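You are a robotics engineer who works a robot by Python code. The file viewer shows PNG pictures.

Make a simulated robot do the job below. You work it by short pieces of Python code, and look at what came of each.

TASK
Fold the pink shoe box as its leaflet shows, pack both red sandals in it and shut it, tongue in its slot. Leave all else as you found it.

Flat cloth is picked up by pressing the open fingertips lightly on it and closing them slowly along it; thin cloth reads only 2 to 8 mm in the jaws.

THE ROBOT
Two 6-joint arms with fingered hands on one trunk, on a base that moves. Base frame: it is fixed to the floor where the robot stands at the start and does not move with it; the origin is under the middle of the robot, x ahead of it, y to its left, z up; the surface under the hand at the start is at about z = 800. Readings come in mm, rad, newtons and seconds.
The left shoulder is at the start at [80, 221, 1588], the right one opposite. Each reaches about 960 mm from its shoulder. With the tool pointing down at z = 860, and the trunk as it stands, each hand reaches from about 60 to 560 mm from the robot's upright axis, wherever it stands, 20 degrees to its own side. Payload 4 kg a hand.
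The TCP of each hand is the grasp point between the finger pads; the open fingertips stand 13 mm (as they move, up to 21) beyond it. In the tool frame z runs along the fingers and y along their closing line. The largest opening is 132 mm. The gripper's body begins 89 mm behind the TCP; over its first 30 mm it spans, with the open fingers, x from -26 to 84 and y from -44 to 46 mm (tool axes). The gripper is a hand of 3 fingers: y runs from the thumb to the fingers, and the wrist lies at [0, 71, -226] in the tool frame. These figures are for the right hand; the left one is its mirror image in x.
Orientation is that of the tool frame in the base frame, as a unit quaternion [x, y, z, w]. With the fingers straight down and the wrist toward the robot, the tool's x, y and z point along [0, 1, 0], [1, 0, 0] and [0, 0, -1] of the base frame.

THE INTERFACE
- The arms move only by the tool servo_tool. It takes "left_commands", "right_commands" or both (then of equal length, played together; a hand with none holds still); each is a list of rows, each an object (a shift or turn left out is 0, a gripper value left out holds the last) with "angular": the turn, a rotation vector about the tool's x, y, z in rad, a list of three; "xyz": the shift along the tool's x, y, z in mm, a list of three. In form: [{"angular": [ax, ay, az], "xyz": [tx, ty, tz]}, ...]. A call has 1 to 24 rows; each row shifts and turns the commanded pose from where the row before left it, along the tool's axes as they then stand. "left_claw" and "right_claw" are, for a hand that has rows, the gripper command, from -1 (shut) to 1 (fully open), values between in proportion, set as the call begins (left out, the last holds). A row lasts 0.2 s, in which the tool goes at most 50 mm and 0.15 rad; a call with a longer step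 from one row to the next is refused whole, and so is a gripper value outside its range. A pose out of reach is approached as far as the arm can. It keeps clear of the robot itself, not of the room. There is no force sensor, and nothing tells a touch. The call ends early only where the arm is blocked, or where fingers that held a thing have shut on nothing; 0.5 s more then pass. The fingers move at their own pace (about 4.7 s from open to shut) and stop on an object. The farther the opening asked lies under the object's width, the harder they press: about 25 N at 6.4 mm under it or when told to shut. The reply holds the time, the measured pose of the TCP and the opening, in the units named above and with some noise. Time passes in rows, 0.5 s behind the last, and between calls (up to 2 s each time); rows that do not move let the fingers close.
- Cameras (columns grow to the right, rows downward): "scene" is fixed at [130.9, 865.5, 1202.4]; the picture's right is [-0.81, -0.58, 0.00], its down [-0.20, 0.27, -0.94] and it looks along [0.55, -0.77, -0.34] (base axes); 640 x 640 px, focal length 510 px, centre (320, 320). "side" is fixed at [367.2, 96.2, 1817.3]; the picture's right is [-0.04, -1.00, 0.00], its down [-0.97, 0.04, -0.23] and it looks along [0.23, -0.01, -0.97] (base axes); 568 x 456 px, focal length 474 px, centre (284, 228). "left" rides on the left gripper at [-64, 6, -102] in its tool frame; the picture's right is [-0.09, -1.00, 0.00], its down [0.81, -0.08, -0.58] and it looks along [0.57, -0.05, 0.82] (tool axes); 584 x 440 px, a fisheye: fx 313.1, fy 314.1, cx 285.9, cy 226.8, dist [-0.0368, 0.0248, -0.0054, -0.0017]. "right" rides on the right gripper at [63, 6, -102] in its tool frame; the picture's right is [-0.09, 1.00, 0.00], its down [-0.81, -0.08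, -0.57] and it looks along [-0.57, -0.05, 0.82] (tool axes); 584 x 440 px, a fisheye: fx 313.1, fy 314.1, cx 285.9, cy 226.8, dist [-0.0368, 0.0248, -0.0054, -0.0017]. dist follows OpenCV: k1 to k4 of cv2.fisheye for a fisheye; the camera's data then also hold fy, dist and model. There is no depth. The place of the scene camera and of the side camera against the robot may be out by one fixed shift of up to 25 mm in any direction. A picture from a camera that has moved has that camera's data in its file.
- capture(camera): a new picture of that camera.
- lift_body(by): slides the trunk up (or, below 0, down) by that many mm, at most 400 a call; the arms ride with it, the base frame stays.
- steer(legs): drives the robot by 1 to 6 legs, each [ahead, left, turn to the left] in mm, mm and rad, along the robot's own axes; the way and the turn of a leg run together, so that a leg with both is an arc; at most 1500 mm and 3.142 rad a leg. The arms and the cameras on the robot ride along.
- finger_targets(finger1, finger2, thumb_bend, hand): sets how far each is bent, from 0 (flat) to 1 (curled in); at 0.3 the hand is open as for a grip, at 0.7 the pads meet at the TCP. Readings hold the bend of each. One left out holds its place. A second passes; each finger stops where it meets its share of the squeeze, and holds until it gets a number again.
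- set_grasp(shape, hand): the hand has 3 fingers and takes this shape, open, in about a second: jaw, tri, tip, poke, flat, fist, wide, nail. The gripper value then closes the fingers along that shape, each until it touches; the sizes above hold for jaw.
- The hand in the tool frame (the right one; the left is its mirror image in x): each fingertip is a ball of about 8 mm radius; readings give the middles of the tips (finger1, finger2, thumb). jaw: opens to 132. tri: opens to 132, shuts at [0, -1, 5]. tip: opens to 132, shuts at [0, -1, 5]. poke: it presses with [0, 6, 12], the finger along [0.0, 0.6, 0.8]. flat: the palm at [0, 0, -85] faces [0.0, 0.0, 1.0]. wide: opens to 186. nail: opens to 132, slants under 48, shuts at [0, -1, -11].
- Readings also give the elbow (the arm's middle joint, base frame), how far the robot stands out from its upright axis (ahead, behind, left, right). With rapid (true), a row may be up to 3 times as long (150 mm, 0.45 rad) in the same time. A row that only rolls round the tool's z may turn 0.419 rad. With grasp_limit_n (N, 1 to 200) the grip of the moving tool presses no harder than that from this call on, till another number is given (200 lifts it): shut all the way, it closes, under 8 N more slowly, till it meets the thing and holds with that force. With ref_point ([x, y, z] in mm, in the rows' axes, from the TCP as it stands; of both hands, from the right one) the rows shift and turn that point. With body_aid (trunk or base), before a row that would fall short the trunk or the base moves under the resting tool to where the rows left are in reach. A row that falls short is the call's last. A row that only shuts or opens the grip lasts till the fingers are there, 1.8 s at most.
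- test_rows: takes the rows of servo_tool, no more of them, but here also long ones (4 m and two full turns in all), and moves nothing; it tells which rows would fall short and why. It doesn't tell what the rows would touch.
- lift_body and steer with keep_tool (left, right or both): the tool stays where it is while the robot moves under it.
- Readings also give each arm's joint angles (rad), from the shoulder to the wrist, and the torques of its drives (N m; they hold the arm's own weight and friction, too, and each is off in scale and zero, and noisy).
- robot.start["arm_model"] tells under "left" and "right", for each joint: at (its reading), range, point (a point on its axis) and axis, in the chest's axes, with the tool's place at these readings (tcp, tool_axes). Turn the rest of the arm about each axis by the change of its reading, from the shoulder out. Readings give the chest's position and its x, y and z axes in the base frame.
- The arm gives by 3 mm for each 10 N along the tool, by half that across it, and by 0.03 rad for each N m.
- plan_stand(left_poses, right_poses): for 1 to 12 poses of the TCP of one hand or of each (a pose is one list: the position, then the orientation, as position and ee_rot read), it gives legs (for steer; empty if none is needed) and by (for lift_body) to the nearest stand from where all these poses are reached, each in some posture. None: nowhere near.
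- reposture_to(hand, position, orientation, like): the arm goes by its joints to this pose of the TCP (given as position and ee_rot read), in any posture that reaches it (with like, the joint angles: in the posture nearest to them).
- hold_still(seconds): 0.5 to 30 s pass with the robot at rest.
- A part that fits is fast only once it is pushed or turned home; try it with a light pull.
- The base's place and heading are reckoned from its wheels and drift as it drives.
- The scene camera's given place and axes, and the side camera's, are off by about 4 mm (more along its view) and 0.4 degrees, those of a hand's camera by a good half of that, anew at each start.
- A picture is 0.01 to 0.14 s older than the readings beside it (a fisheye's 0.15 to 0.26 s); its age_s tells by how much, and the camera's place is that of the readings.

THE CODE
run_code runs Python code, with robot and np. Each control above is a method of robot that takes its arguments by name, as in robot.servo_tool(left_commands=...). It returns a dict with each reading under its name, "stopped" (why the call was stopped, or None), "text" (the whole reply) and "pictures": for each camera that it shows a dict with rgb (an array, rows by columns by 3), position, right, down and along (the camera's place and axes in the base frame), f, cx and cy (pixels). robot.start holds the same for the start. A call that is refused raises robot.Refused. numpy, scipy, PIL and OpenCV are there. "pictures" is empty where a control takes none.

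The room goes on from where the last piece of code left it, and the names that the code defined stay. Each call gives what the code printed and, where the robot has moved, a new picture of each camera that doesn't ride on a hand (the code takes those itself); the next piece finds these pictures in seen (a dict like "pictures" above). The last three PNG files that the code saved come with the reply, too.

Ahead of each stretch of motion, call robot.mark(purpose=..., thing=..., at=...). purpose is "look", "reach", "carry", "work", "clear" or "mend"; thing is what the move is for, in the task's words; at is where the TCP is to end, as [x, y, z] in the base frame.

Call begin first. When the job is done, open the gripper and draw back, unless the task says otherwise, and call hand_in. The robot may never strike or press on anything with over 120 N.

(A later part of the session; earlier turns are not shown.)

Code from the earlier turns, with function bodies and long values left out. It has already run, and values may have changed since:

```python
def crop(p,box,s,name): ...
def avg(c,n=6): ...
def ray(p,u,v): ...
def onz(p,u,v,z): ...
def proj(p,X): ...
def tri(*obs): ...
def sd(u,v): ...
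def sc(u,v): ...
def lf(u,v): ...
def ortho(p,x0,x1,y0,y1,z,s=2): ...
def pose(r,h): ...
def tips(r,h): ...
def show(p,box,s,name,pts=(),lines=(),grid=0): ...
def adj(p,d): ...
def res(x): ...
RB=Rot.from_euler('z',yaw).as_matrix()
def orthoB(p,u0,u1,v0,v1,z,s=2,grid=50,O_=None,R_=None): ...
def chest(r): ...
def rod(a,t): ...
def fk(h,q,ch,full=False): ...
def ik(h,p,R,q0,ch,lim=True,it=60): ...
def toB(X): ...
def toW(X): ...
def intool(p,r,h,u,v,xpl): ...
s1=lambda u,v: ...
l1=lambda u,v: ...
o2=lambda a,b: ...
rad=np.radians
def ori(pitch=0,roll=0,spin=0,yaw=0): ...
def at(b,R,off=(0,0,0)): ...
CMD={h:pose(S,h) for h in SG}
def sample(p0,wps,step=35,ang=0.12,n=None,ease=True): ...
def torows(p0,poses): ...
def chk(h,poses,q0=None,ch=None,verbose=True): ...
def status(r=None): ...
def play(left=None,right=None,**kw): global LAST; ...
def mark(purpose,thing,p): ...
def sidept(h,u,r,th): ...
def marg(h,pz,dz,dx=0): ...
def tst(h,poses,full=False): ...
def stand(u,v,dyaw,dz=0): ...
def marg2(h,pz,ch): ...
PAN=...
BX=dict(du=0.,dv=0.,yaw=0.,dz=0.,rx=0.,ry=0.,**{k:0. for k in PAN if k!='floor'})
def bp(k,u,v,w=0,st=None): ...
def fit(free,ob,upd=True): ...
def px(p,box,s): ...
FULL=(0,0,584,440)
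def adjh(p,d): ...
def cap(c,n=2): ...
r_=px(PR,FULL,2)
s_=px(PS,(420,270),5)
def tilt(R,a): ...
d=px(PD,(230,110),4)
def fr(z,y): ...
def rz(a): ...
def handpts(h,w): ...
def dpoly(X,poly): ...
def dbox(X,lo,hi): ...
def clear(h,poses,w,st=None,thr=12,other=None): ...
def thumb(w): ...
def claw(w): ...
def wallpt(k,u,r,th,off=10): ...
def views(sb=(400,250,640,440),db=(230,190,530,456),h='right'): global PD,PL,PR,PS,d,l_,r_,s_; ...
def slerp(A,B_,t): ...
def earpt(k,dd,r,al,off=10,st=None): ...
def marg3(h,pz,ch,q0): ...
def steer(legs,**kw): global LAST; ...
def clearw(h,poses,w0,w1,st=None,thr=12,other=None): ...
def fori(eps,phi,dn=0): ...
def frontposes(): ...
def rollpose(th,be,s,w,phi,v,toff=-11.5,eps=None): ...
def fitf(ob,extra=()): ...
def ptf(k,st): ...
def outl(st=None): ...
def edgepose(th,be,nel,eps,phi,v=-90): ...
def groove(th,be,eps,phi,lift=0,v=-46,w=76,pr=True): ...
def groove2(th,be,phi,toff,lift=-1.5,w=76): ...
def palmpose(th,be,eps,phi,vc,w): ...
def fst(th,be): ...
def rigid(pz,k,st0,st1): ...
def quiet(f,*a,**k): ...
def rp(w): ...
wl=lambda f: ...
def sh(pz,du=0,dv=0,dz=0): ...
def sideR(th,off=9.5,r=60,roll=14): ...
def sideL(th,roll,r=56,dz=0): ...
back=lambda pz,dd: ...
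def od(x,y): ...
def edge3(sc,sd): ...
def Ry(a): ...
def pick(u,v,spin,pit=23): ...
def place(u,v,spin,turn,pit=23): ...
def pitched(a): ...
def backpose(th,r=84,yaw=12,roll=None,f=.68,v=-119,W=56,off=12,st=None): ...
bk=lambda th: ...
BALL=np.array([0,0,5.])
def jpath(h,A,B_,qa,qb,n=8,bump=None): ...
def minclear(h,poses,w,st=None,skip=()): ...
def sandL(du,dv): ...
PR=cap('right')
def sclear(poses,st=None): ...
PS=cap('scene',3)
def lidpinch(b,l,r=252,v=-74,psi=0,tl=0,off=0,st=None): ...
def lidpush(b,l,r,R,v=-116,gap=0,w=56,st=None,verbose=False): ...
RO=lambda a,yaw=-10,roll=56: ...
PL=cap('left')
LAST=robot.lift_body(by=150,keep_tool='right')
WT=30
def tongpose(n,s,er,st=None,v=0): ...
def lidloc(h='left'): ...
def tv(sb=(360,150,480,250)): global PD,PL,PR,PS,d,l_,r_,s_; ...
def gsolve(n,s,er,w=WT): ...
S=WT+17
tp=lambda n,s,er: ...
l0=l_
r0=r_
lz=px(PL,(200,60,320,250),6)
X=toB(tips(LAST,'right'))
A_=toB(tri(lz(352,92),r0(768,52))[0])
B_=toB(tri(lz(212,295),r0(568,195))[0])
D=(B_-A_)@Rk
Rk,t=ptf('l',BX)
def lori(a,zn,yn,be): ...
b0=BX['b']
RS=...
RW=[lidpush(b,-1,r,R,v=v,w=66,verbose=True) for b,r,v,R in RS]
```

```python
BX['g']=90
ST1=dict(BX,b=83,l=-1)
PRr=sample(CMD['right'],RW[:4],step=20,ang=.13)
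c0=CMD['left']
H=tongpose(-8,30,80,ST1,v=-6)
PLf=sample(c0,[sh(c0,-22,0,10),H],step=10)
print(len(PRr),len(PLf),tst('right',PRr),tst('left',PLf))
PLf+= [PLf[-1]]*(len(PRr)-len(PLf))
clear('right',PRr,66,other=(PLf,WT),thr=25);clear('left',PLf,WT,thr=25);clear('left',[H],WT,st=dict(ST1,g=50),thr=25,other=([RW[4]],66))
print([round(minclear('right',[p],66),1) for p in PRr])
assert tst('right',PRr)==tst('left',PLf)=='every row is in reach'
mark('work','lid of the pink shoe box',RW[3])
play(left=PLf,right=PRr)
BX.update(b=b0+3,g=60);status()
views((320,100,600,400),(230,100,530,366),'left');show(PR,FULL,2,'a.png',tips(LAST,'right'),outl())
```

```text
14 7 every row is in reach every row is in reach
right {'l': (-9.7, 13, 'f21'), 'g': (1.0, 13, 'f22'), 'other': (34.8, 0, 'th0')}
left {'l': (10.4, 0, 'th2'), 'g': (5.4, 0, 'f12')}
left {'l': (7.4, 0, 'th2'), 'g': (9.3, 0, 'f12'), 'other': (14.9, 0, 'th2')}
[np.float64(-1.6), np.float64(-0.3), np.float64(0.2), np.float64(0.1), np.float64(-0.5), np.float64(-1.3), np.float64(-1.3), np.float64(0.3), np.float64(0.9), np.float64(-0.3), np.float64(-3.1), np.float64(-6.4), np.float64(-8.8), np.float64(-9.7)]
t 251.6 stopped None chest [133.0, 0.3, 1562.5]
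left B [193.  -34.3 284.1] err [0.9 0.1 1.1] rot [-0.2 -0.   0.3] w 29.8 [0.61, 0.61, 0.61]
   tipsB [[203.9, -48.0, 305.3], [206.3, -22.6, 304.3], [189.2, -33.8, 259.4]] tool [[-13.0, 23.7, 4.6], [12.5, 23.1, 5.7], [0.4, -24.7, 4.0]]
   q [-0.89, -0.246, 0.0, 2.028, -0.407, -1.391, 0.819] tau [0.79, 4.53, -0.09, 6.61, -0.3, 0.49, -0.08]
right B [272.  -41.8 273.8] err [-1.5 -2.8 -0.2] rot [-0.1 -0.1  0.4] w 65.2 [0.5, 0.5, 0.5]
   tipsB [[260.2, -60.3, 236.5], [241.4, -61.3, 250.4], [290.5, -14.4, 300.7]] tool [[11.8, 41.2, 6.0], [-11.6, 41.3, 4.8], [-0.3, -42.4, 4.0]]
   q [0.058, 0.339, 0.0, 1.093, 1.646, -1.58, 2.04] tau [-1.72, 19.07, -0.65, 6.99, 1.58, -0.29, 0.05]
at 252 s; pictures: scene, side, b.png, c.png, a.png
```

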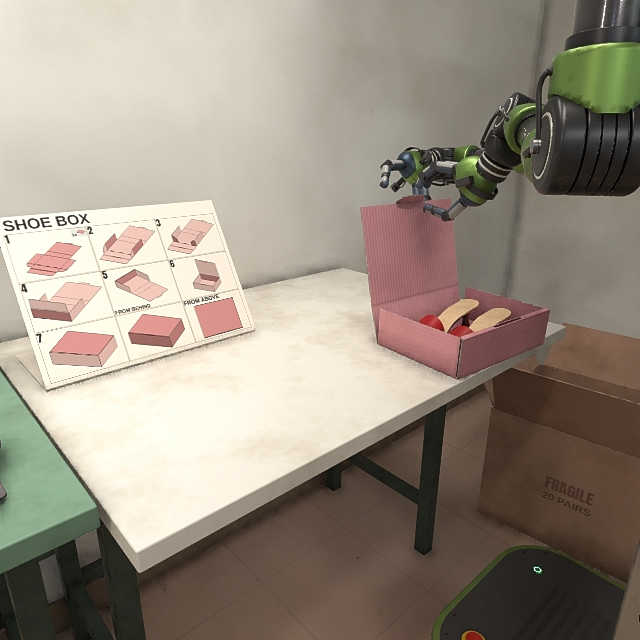

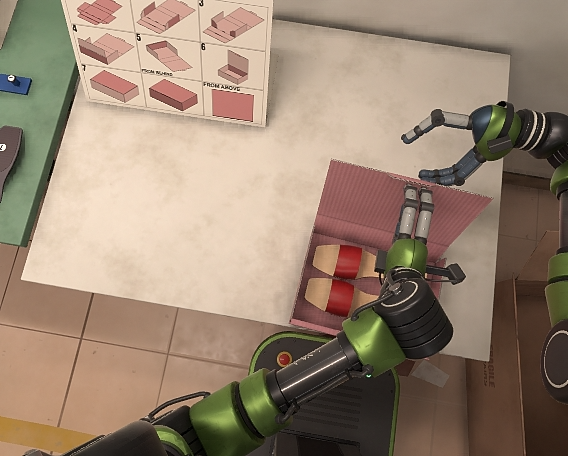

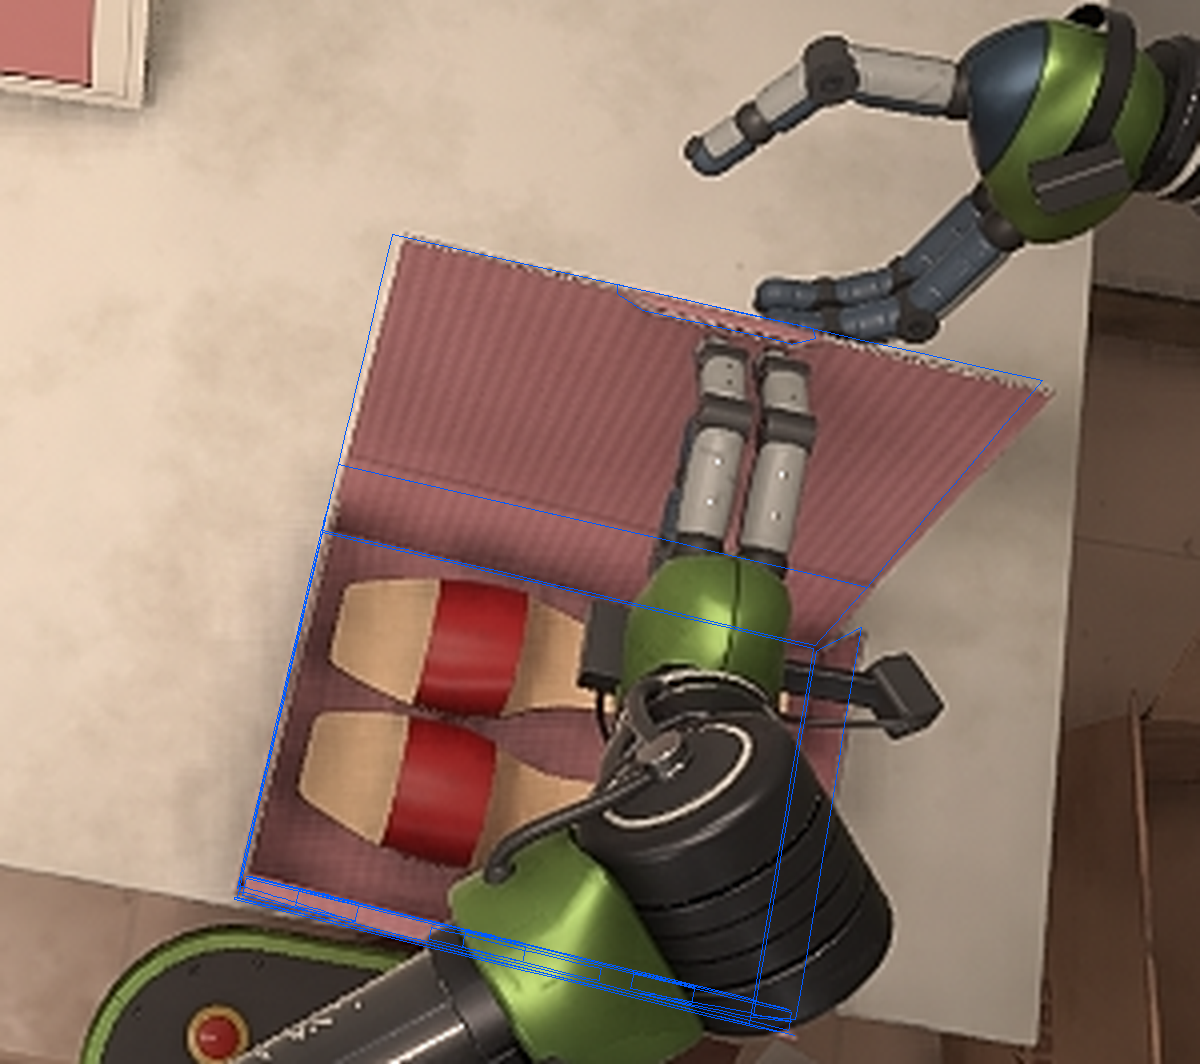

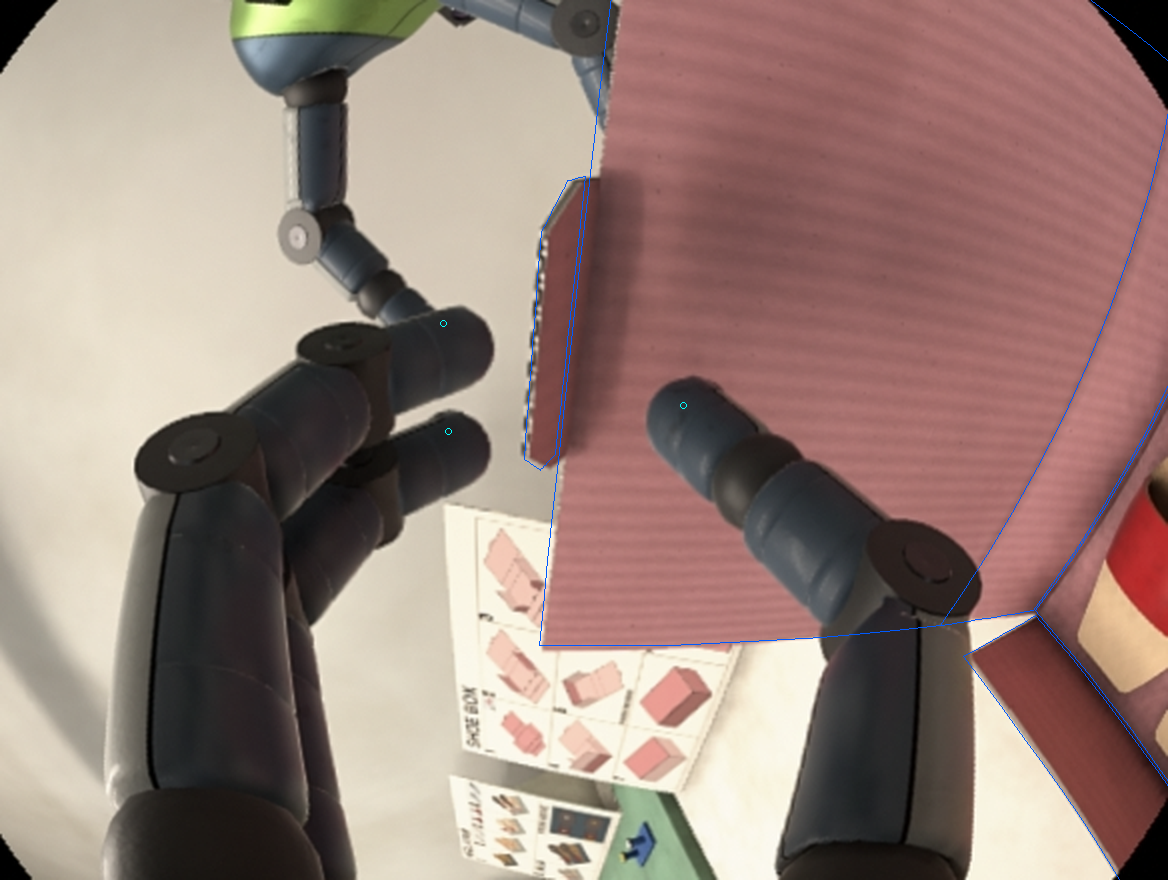

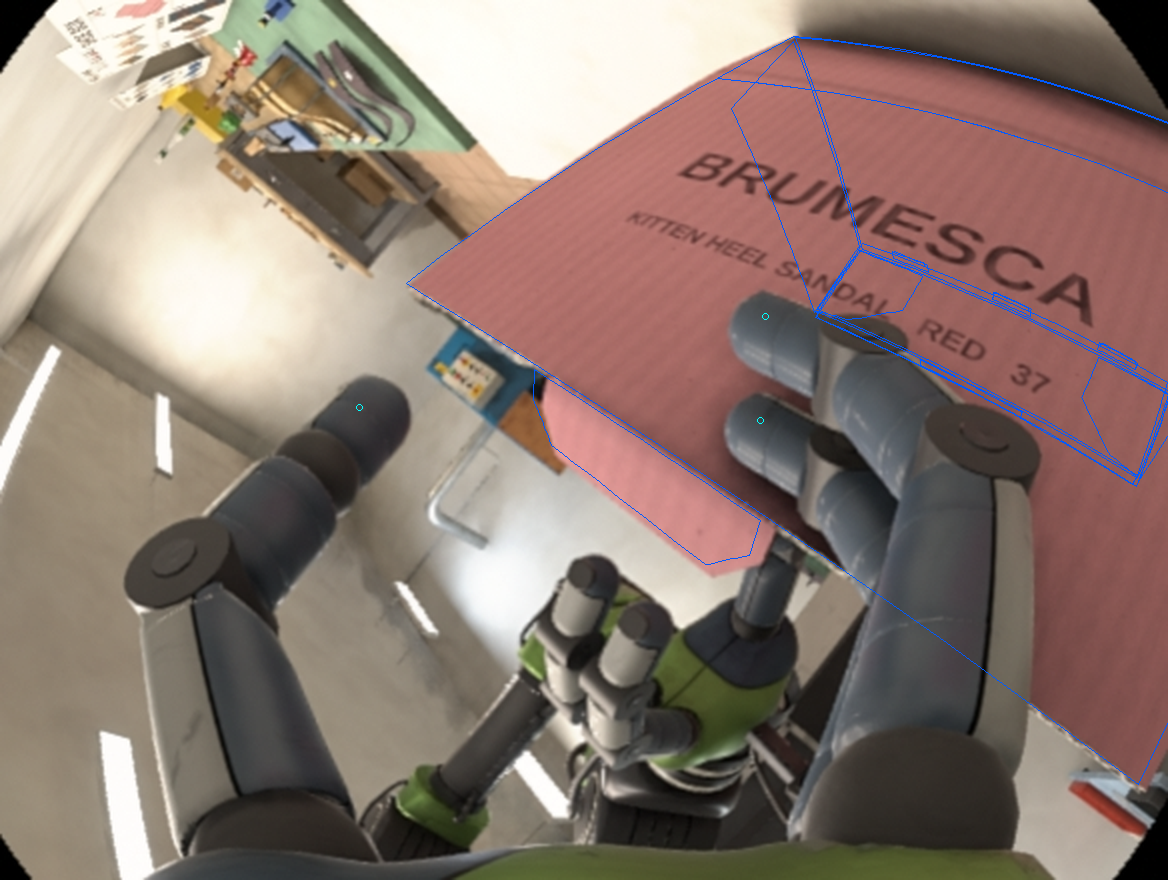

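```python
Rk,t=ptf('l',BX)
for nm,a,b_ in(('creaseR',l_(600,179),r_(775,527)),('tipR',l_(545,233),r_(714,576)),('tipL',l_(527,455),r_(557,447)),('cornerL',l_(543,650),r_(408,281))):
    X,e=tri(a,b_);Y=(toB(X)-t)@Rk;print(nm,'n,s,v',np.round([-Y[2],Y[0]-473.5,Y[1]],1),e)
lidloc('right');lidloc()
for er,n,s in[(80,-5,19),(84,-7.5,15),(89,-11,12),(93,-14,8.7),(97,-15.5,4.5),(101,-15.8,0.5),(104,-15.3,-2),(106,-15,-3.5)]:print(er,n,s,gsolve(n,s,er),round(n-S*np.cos(rad(er)),1))
```

```text
creaseR n,s,v [ -6.6  -1.8 -41.9] [0.2, 0.2]
tipR n,s,v [-22.9  10.5 -31.9] [0.0, 0.0]
tipL n,s,v [-18.2  10.4  29.1] [0.0, 0.0]
cornerL n,s,v [ -0.8  -1.6 138.2] [0.0, 0.0]
right tips (n,s,v) [[29.8, -23.0, -27.3], [8.1, -14.3, -29.5], [39.8, 45.9, 20.5]]
left tips (n,s,v) [[-42.8, 29.2, -18.7], [-41.8, 28.4, 6.8], [-46.3, -19.2, -5.5]]
80 -5 19 (np.float64(43.5), 20.5) -13.2
84 -7.5 15 (np.float64(59.0), 14.2) -12.4
89 -11 12 (np.float64(76.0), 13.6) -11.8
93 -14 8.7 (np.float64(91.0), 13.8) -11.5
97 -15.5 4.5 (np.float64(107.5), 13.4) -9.8
101 -15.8 0.5 (np.float64(122.5), 13.1) -6.8
104 -15.3 -2 (np.float64(133.0), 12.6) -3.9
106 -15 -3.5 (np.float64(138.5), 12.6) -2.0
at 252 s; pictures: none, as the robot has not moved
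```

```python
tp=lambda n,s,er:tongpose(n-2.2,s-3.5,er,ST1,v=-8)
W=[tp(-6,21,80),tp(-7.5,15,84),tp(-11,12,89),tp(-14,8.7,93),tp(-15.5,4.5,94),tp(-15.8,.5,94),tp(-15.3,-2,94)]
PRr=sample(CMD['right'],[RW[4]],step=9)
PLf=[CMD['left']]*(len(PRr)-1)+sample(CMD['left'],W,step=[6,4,4,3.5,3,2.5,2],ang=.07)
print(len(PRr),len(PLf));clear('left',PLf,WT,st=dict(ST1,g=54),other=(PRr,66),thr=5)
assert tst('right',PRr)==tst('left',PLf)=='every row is in reach'
mark('work','tongue of the pink shoe box',W[-1])
play(left=PLf,right=PRr)
BX.update(b=83,g=130);status();lidloc();lidloc('right')
views((320,100,600,400),(230,100,530,366),'left');show(PS,(360,150,480,250),9,'a.png',tips(LAST,'left'),outl())
```

```text
5 16
left {'g': (-7.8, 8, 'f22'), 'other': (12.6, 7, 'th2')}
t 255.3 stopped None chest [133.0, 0.4, 1561.4]
left B [182.9 -35.1 248.3] err [-0.1  0.7  1.4] rot [-0.1 -0.3 -0. ] w 29.8 [0.61, 0.61, 0.61]
   tipsB [[188.1, -48.5, 271.7], [190.9, -23.1, 271.0], [185.3, -34.9, 223.4]] tool [[-13.0, 23.7, 4.6], [12.5, 23.1, 5.7], [0.4, -24.7, 4.0]]
   q [-0.993, -0.298, 0.0, 1.817, -0.714, -1.079, 1.127] tau [0.44, 0.52, -0.15, 4.07, 0.19, -0.07, -0.01]
right B [241.2 -35.2 270.3] err [-1.2 -2.2  0.9] rot [ 0.2 -0.3  0.4] w 65.1 [0.5, 0.5, 0.5]
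   tipsB [[230.1, -53.8, 232.8], [210.9, -53.5, 246.1], [259.4, -7.9, 297.4]] tool [[11.8, 41.2, 6.0], [-11.6, 40.9, 5.8], [-0.3, -42.4, 4.0]]
   q [0.049, 0.234, 0.0, 1.232, 1.644, -1.56, 2.056] tau [-1.18, 17.85, -0.52, 6.67, 1.57, -0.46, 0.03]
left tips (n,s,v) [[-18.4, -3.4, -20.3], [-17.2, -3.9, 5.2], [-15.3, -51.7, -6.9]]
right tips (n,s,v) [[28.9, -36.0, -22.7], [8.0, -25.5, -23.7], [45.8, 31.7, 25.0]]
at 256 s; pictures: scene, side, b.png, c.png, a.png
```

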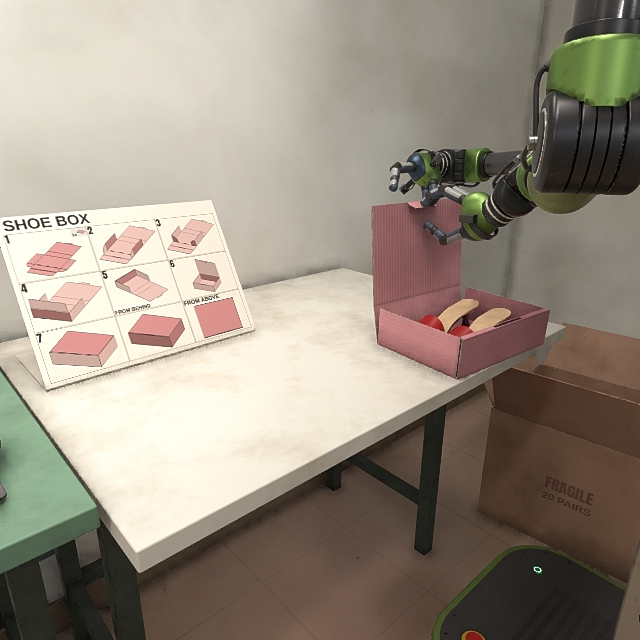

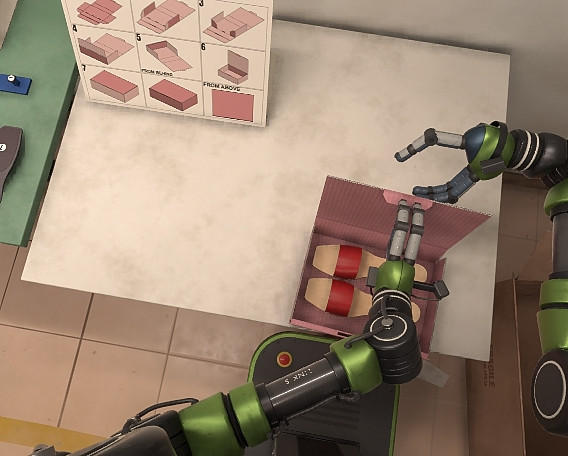

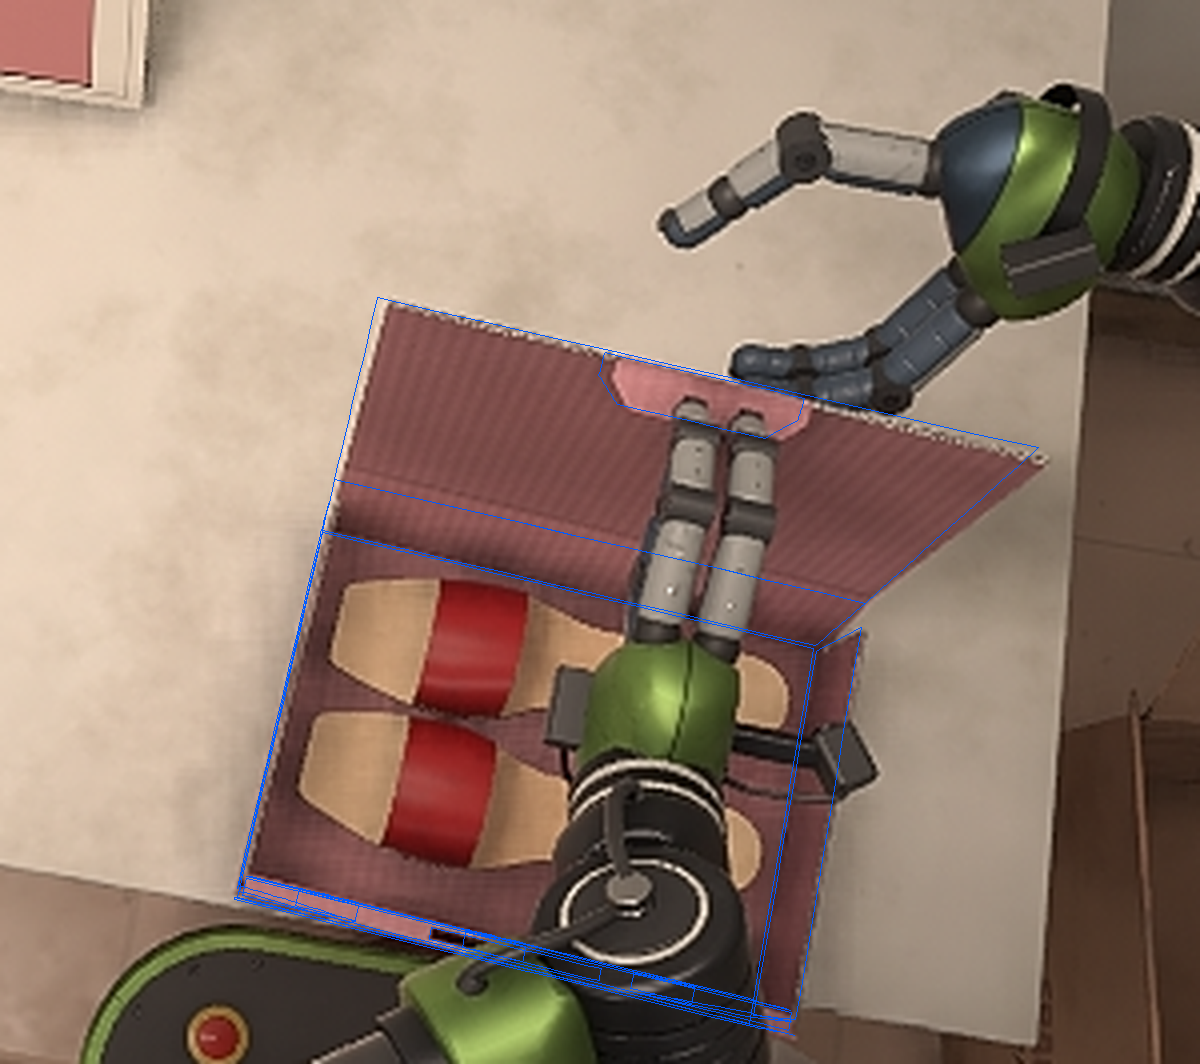

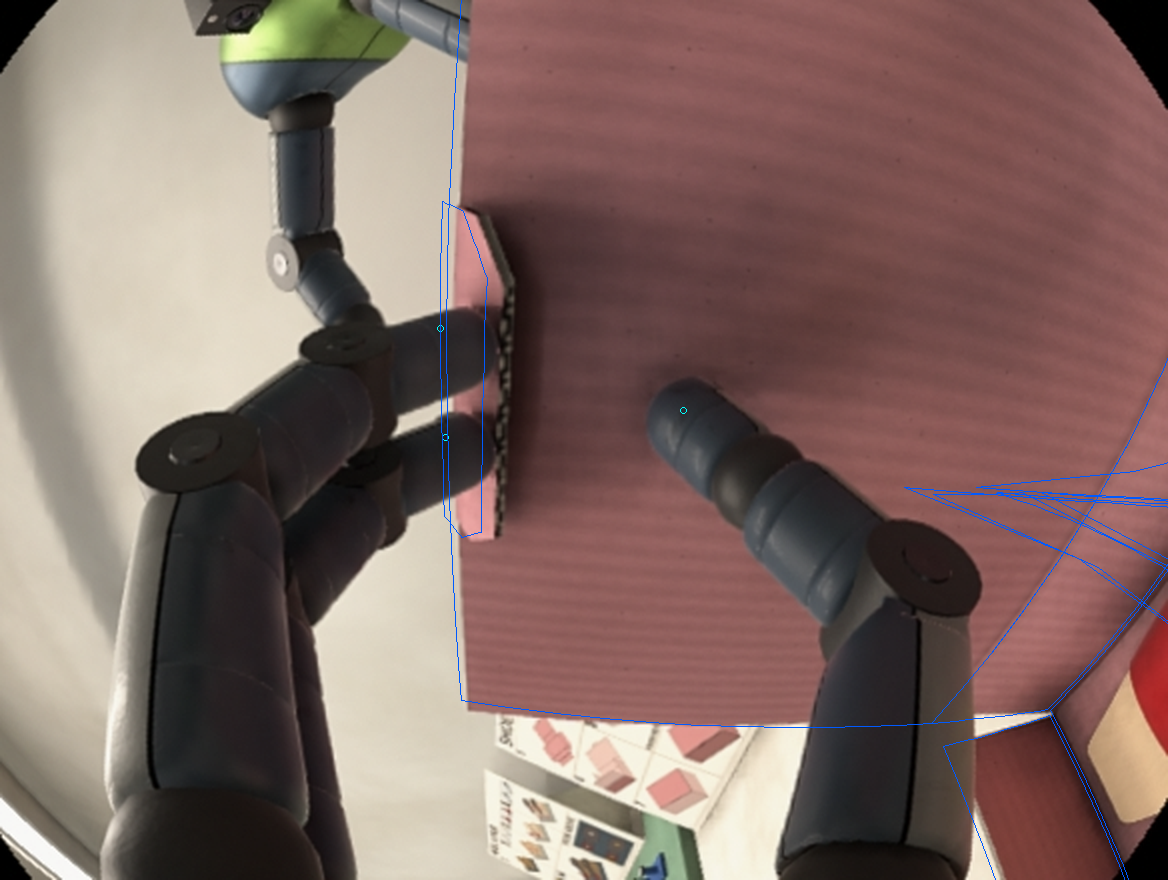

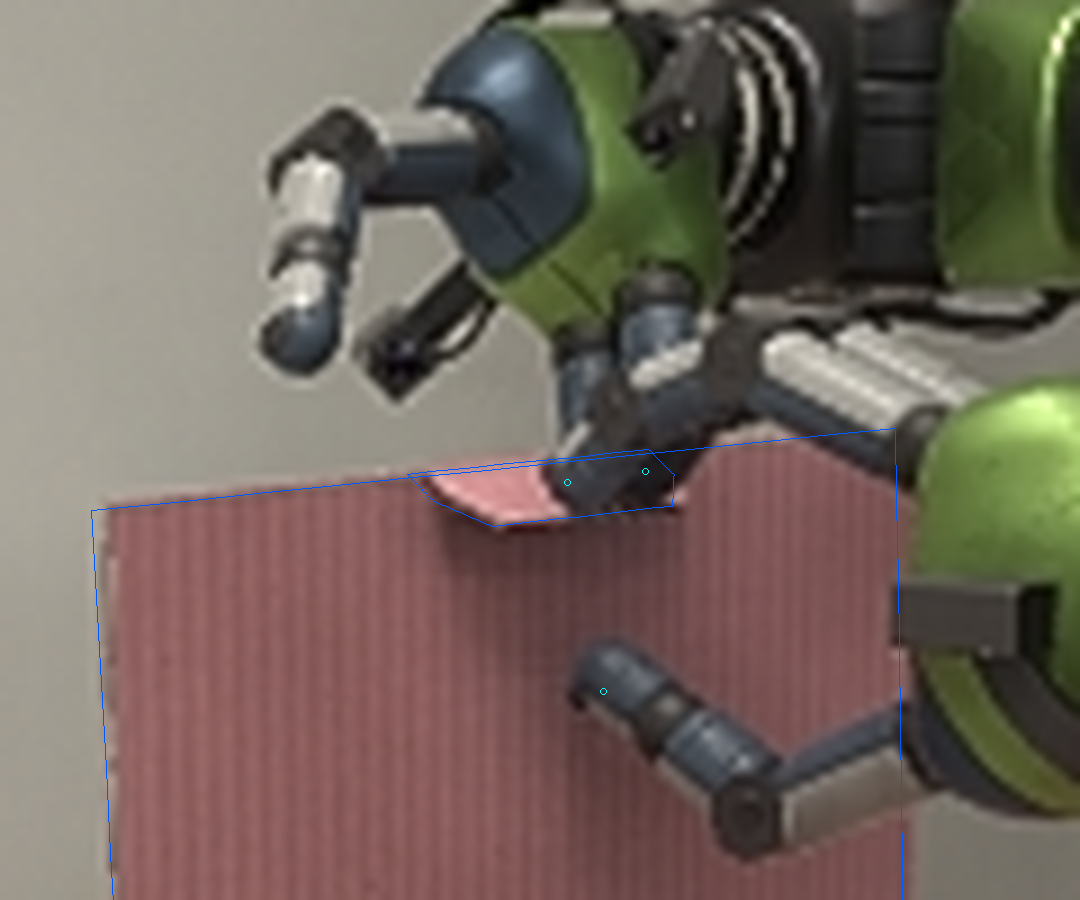

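```python
BX.update(b=83.6,g=70)
qLn=np.array(LAST['left_joint angles']);qRn=np.array(LAST['right_joint angles'])
def wallpose(gap,z=58,v=-5,eps=52,phi=-45,st=None):
    st=st or BX;return at(bp('floor',-4.5-9.5-gap,v,z,st),fori(eps,phi),(12,WT/2+8,5))
for eps,phi in((52,-45),(52,-55),(60,-45),(45,-55),(45,-65)):
    A0=wallpose(15,eps=eps,phi=phi);print(eps,phi,marg3('left',A0,chest(LAST),qLn),tst('left',[A0]),toB(A0[0]+A0[1]@[-64,6,-102]).round(0),toB(A0[0]+A0[1]@[0,71,-226]).round(0))
for b,l,r,o in[(82,15,246,(-5,56,-90,8)),(82,32,242,(-2,54,-90,3)),(82,50,238,(2,50,-90,-4)),(82,68,235,(6,44,-90,-12)),(82,85,233,(8,38,-90,-18)),(89,91,233,(8,38,-90,-18))]:
    lidpush(b,l,r,ori(*o),v=-20,w=66,verbose=True)
print((RB.T@CMD['right'][1]).round(2).tolist(),(RB.T@ori(-5,56,-90,8)).round(2).tolist())
```

```text
52 -45 -1.04 -0.62 -0.51 -0.08/564  every row is in reach [-168.   13.  123.] [-152.  145.  200.]
52 -55 -0.50 -0.59 -0.86 -0.89/582  every row is in reach [-162.   34.  119.] [-127.  171.  182.]
60 -45 -1.32 -0.61 -0.29  0.52/579  every row is in reach [-176.   13.  106.] [-171.  146.  184.]
45 -55 -0.42 -0.57 -1.03 -0.82/575  every row is in reach [-153.   34.  132.] [-111.  170.  191.]
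45 -65 -0.13 -0.49 -1.28 -1.16/601  every row is in reach [-145.   54.  125.] [-86. 190. 167.]
b82 l15 off 8.8 contact f22 [-12.  41.   5.] other th2 33.3 thumb [314.  28. -19.]  0.02  0.09 -1.79  1.63/584  [178. -26. 281.]
b82 l32 off 8.8 contact f22 [-12.  41.   5.] other th2 39.3 thumb [301.  29. -42.]  0.02 -0.11 -1.67  1.59/537  [133. -23. 267.]
b82 l50 off 8.7 contact f22 [-12.  41.   5.] other th2 51.2 thumb [278.  32. -61.] -0.01 -0.33 -1.46  1.47/501  [ 93. -20. 237.]
b82 l68 off 8.7 contact f22 [-12.  41.   5.] other th2 60.3 thumb [247.  36. -70.] -0.14 -0.49 -1.13  1.33/487  [ 64. -17. 197.]
b82 l85 off 8.8 contact f22 [-12.  41.   5.] other th2 56.9 thumb [219.  39. -67.] -0.34 -0.55 -0.78  1.24/500  [ 49. -14. 151.]
b89 l91 off 8.8 contact f22 [-12.  41.   5.] other th2 52.2 thumb [206.  39. -62.] -0.38 -0.54 -0.75  1.09/528  [ 34. -13. 117.]
[[0.83, -0.47, -0.3], [-0.02, -0.57, 0.82], [-0.56, -0.68, -0.48]] [[0.98, 0.08, -0.2], [0.21, -0.55, 0.81], [-0.05, -0.83, -0.56]]
at 256 s; pictures: scene, side
```

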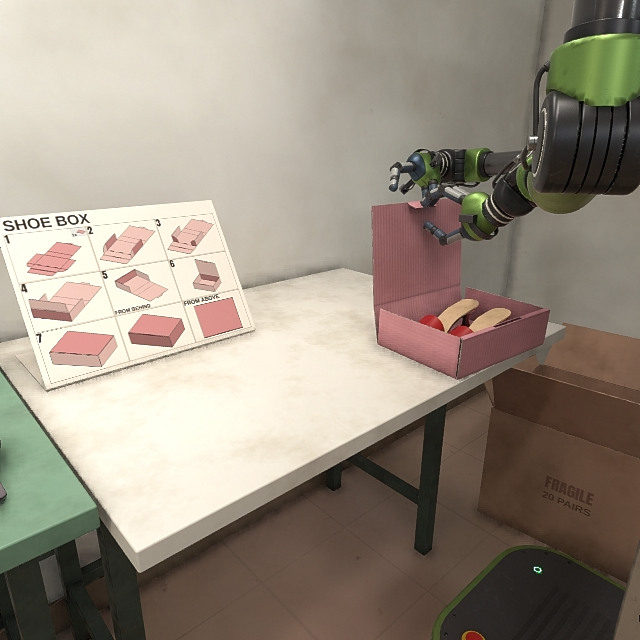

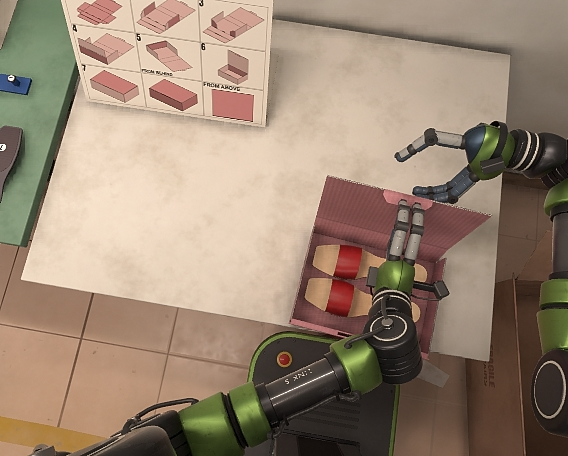

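```python
c0=CMD['left']
wp=lambda gap,z=33,st=None:wallpose(gap,z,v=-14,eps=50,phi=-62,st=st)
A0=wp(10)
Wl=[sh(c0,-30,2,6),at((40,0,215),fori(70,-30),BALL),wp(26,115),A0]
PLf=sample(c0,Wl,step=[15,38,38,26],ang=.13)
print(len(PLf),tst('left',PLf));clear('left',PLf,WT,thr=35)
q=qLn
for p in PLf:
    q,e=ik('left',*p,q,chest(LAST));print(q.round(2).tolist(),round(e,3))
ST2=dict(BX,du=BX['du']+24,dv=BX['dv']-1.6)
A1=wp(0,st=ST2)
FS=[(82,-1,250,-.23,-.36,34),(82,14,245,-.25,-.24,35),(82,32,241,-.26,-.15,37),(82,50,238,-.27,-.13,39),(82,68,237,-.28,-.13,41),(82,85,237,-.28,-.13,42),(89,91,237,-.28,-.13,42)]
for b,l,r,zn,yn,be in FS:
    pz=lidpush(b,l,r,lori(b+l,zn,yn,be),v=-21,w=66,verbose=True,st=ST2)
    st=dict(ST2,b=b,l=l);clear('right',[pz],66,st=st,other=([A1],WT),thr=-1);clear('left',[A1],WT,st=dict(st,b=90,l=l+b-90),thr=15)
print(toB(pz[0]+pz[1]@[63,6,-102]),toB(pz[0]+pz[1]@[0,71,-226]))
```

```text
16 every row is in reach
left {'table': (33.1, 15, 'f22'), 'floor': (30.4, 15, 'f22'), 'f': (9.8, 15, 'f21'), 't': (15.3, 15, 'f20'), 'i': (21.6, 15, 'f21'), 'l': (9.4, 0, 'th2'), 'g': (2.1, 0, 'f12')}
[-1.0, -0.3, 0.0, 1.82, -0.71, -1.09, 1.13] 0.0
[-1.05, -0.32, 0.0, 1.85, -0.72, -1.12, 1.16] 0.0
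[-1.07, -0.38, 0.0, 1.9, -0.68, -1.11, 1.14] 0.0
[-1.04, -0.48, 0.0, 1.99, -0.56, -1.03, 1.01] 0.0
[-1.0, -0.58, 0.0, 2.06, -0.43, -0.93, 0.85] 0.0
[-0.93, -0.67, 0.0, 2.09, -0.25, -0.83, 0.63] 0.0
[-0.84, -0.73, 0.0, 2.1, -0.03, -0.78, 0.35] 0.0
[-0.77, -0.76, 0.0, 2.08, 0.2, -0.76, 0.09] 0.0
[-0.75, -0.78, 0.0, 2.03, 0.41, -0.75, -0.13] 0.0
[-0.72, -0.77, 0.0, 1.94, 0.61, -0.77, -0.35] 0.0
[-0.62, -0.74, 0.0, 1.84, 0.79, -0.86, -0.63] 0.0
[-0.41, -0.67, 0.0, 1.71, 0.86, -1.07, -0.9] 0.0
[-0.35, -0.62, 0.0, 1.59, 0.88, -1.1, -0.99] 0.0
[-0.35, -0.57, 0.0, 1.48, 0.91, -1.06, -1.05] 0.0
[-0.33, -0.5, 0.0, 1.35, 0.93, -1.04, -1.12] 0.0
[-0.3, -0.46, 0.0, 1.28, 0.93, -1.03, -1.17] 0.0
b82 l-1 off 8.7 contact f22 [-12.  41.   5.] other palm 44.3 thumb [306.  27. -48.]  0.05  0.29 -1.50  2.03/641  [271. -35. 269.]
right {}
left {'f': (-0.2, 0, 'f21'), 't': (7.1, 0, 'f20'), 'i': (11.6, 0, 'f21')}
b82 l14 off 8.7 contact f22 [-12.  41.   5.] other th2 39.1 thumb [305.  29. -39.]  0.04  0.10 -1.59  1.80/585  [216. -29. 276.]
right {}
left {'f': (-0.2, 0, 'f21'), 't': (7.1, 0, 'f20'), 'i': (11.6, 0, 'f21')}
b82 l32 off 8.8 contact f22 [-12.  41.   5.] other th2 31.9 thumb [302.  32. -32.]  0.01 -0.12 -1.63  1.46/525  [152. -23. 266.]
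right {}
left {'f': (-0.2, 0, 'f21'), 't': (7.1, 0, 'f20'), 'i': (11.6, 0, 'f21')}
b82 l50 off 8.7 contact f22 [-12.  41.   5.] other th2 27.9 thumb [298.  34. -30.] -0.03 -0.34 -1.58  1.05/494  [ 98. -19. 237.]
right {}
left {'f': (-0.2, 0, 'f21'), 't': (7.1, 0, 'f20'), 'i': (11.6, 0, 'f21')}
b82 l68 off 8.8 contact f22 [-12.  41.   5.] other th2 26.1 thumb [295.  36. -30.] -0.10 -0.50 -1.43  0.56/503  [ 55. -15. 195.]
right {}
left {'f': (-0.2, 0, 'f21'), 't': (7.1, 0, 'f20'), 'i': (11.6, 0, 'f21')}
b82 l85 off 8.7 contact f22 [-12.  41.   5.] other th2 25.6 thumb [294.  37. -30.] -0.19 -0.54 -1.27  0.02/553  [ 27. -12. 145.]
right {'other': (70.0, 0, 'th2')}
left {'f': (-0.2, 0, 'f21'), 't': (7.1, 0, 'f20'), 'i': (11.6, 0, 'f21')}
b89 l91 off 8.8 contact f22 [-12.  41.   5.] other th2 25.6 thumb [294.  37. -30.] -0.30 -0.50 -1.18 -0.44/607  [  7. -11. 104.]
right {'other': (17.3, 0, 'th2')}
left {'f': (-0.2, 0, 'f21'), 't': (7.1, 0, 'f20'), 'i': (11.6, 0, 'f21'), 'l': (11.2, 0, 'f20'), 'g': (-2.4, 0, 'f21')}
[-41.3 -76.9 192.2] [-101.4 -214.3  159.2]
at 256 s; pictures: scene, side
```

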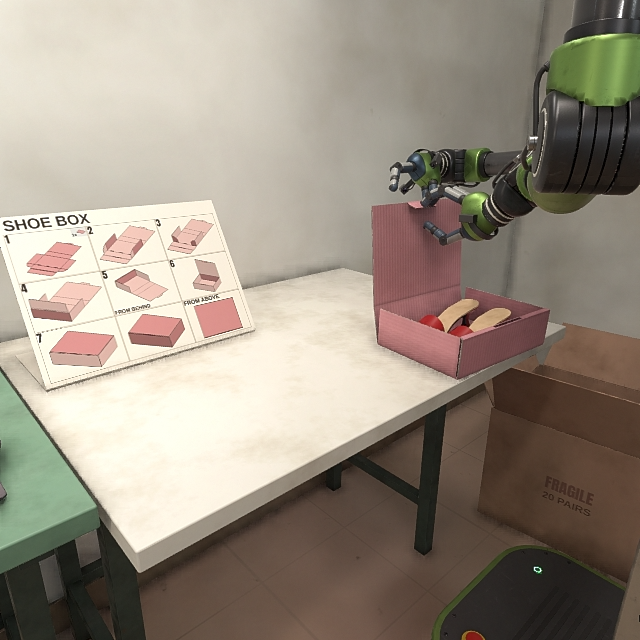

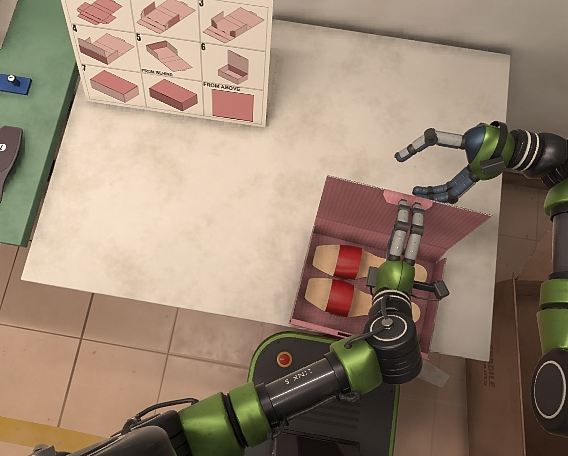

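```python
Pp=sample(A0,[A1],n=6)
R1=lidpush(82,-1,250,lori(81,-.23,-.36,34),v=-21,w=66,st=ST2)
PRr=[CMD['right']]*(len(PLf)+2)+sample(CMD['right'],[R1],n=4)
assert tst('left',PLf+Pp)=='every row is in reach'
mark('work','pink shoe box',A1)
play(left=PLf+Pp,right=PRr)
BX.update(du=ST2['du'],dv=ST2['dv'],b=82.5);status()
views((320,100,600,400),(230,100,530,366),'left')
```

```text
t 260.7 stopped None chest [133.0, 0.8, 1561.4]
left B [-44.9 -27.9  23.4] err [-1.6  0.1  1.3] rot [-0.  -0.1  0.3] w 29.0 [0.61, 0.61, 0.61]
   tipsB [[-37.5, -38.5, 47.6], [-19.5, -28.6, 32.3], [-59.2, -30.3, 3.0]] tool [[-13.0, 23.7, 4.6], [12.5, 23.1, 5.7], [0.4, -24.7, 4.0]]
   q [-0.244, -0.403, 0.0, 1.251, 0.897, -1.084, -1.166] tau [0.62, -0.53, -0.1, 4.49, 0.85, -0.11, -0.1]
right B [270.8 -35.5 269.4] err [-0.7 -0.7  0.9] rot [-0.  -0.2  0.2] w 65.8 [0.5, 0.5, 0.5]
   tipsB [[259.0, -54.5, 232.4], [239.7, -53.9, 245.9], [290.1, -8.4, 295.9]] tool [[11.8, 41.2, 6.0], [-11.8, 41.2, 4.7], [-0.3, -42.4, 4.0]]
   q [0.051, 0.281, 0.0, 1.182, 1.625, -1.51, 2.037] tau [-1.28, 19.36, -0.68, 6.63, 1.48, -0.28, 0.01]
at 261 s; pictures: scene, side, a.png, b.png, c.png
```

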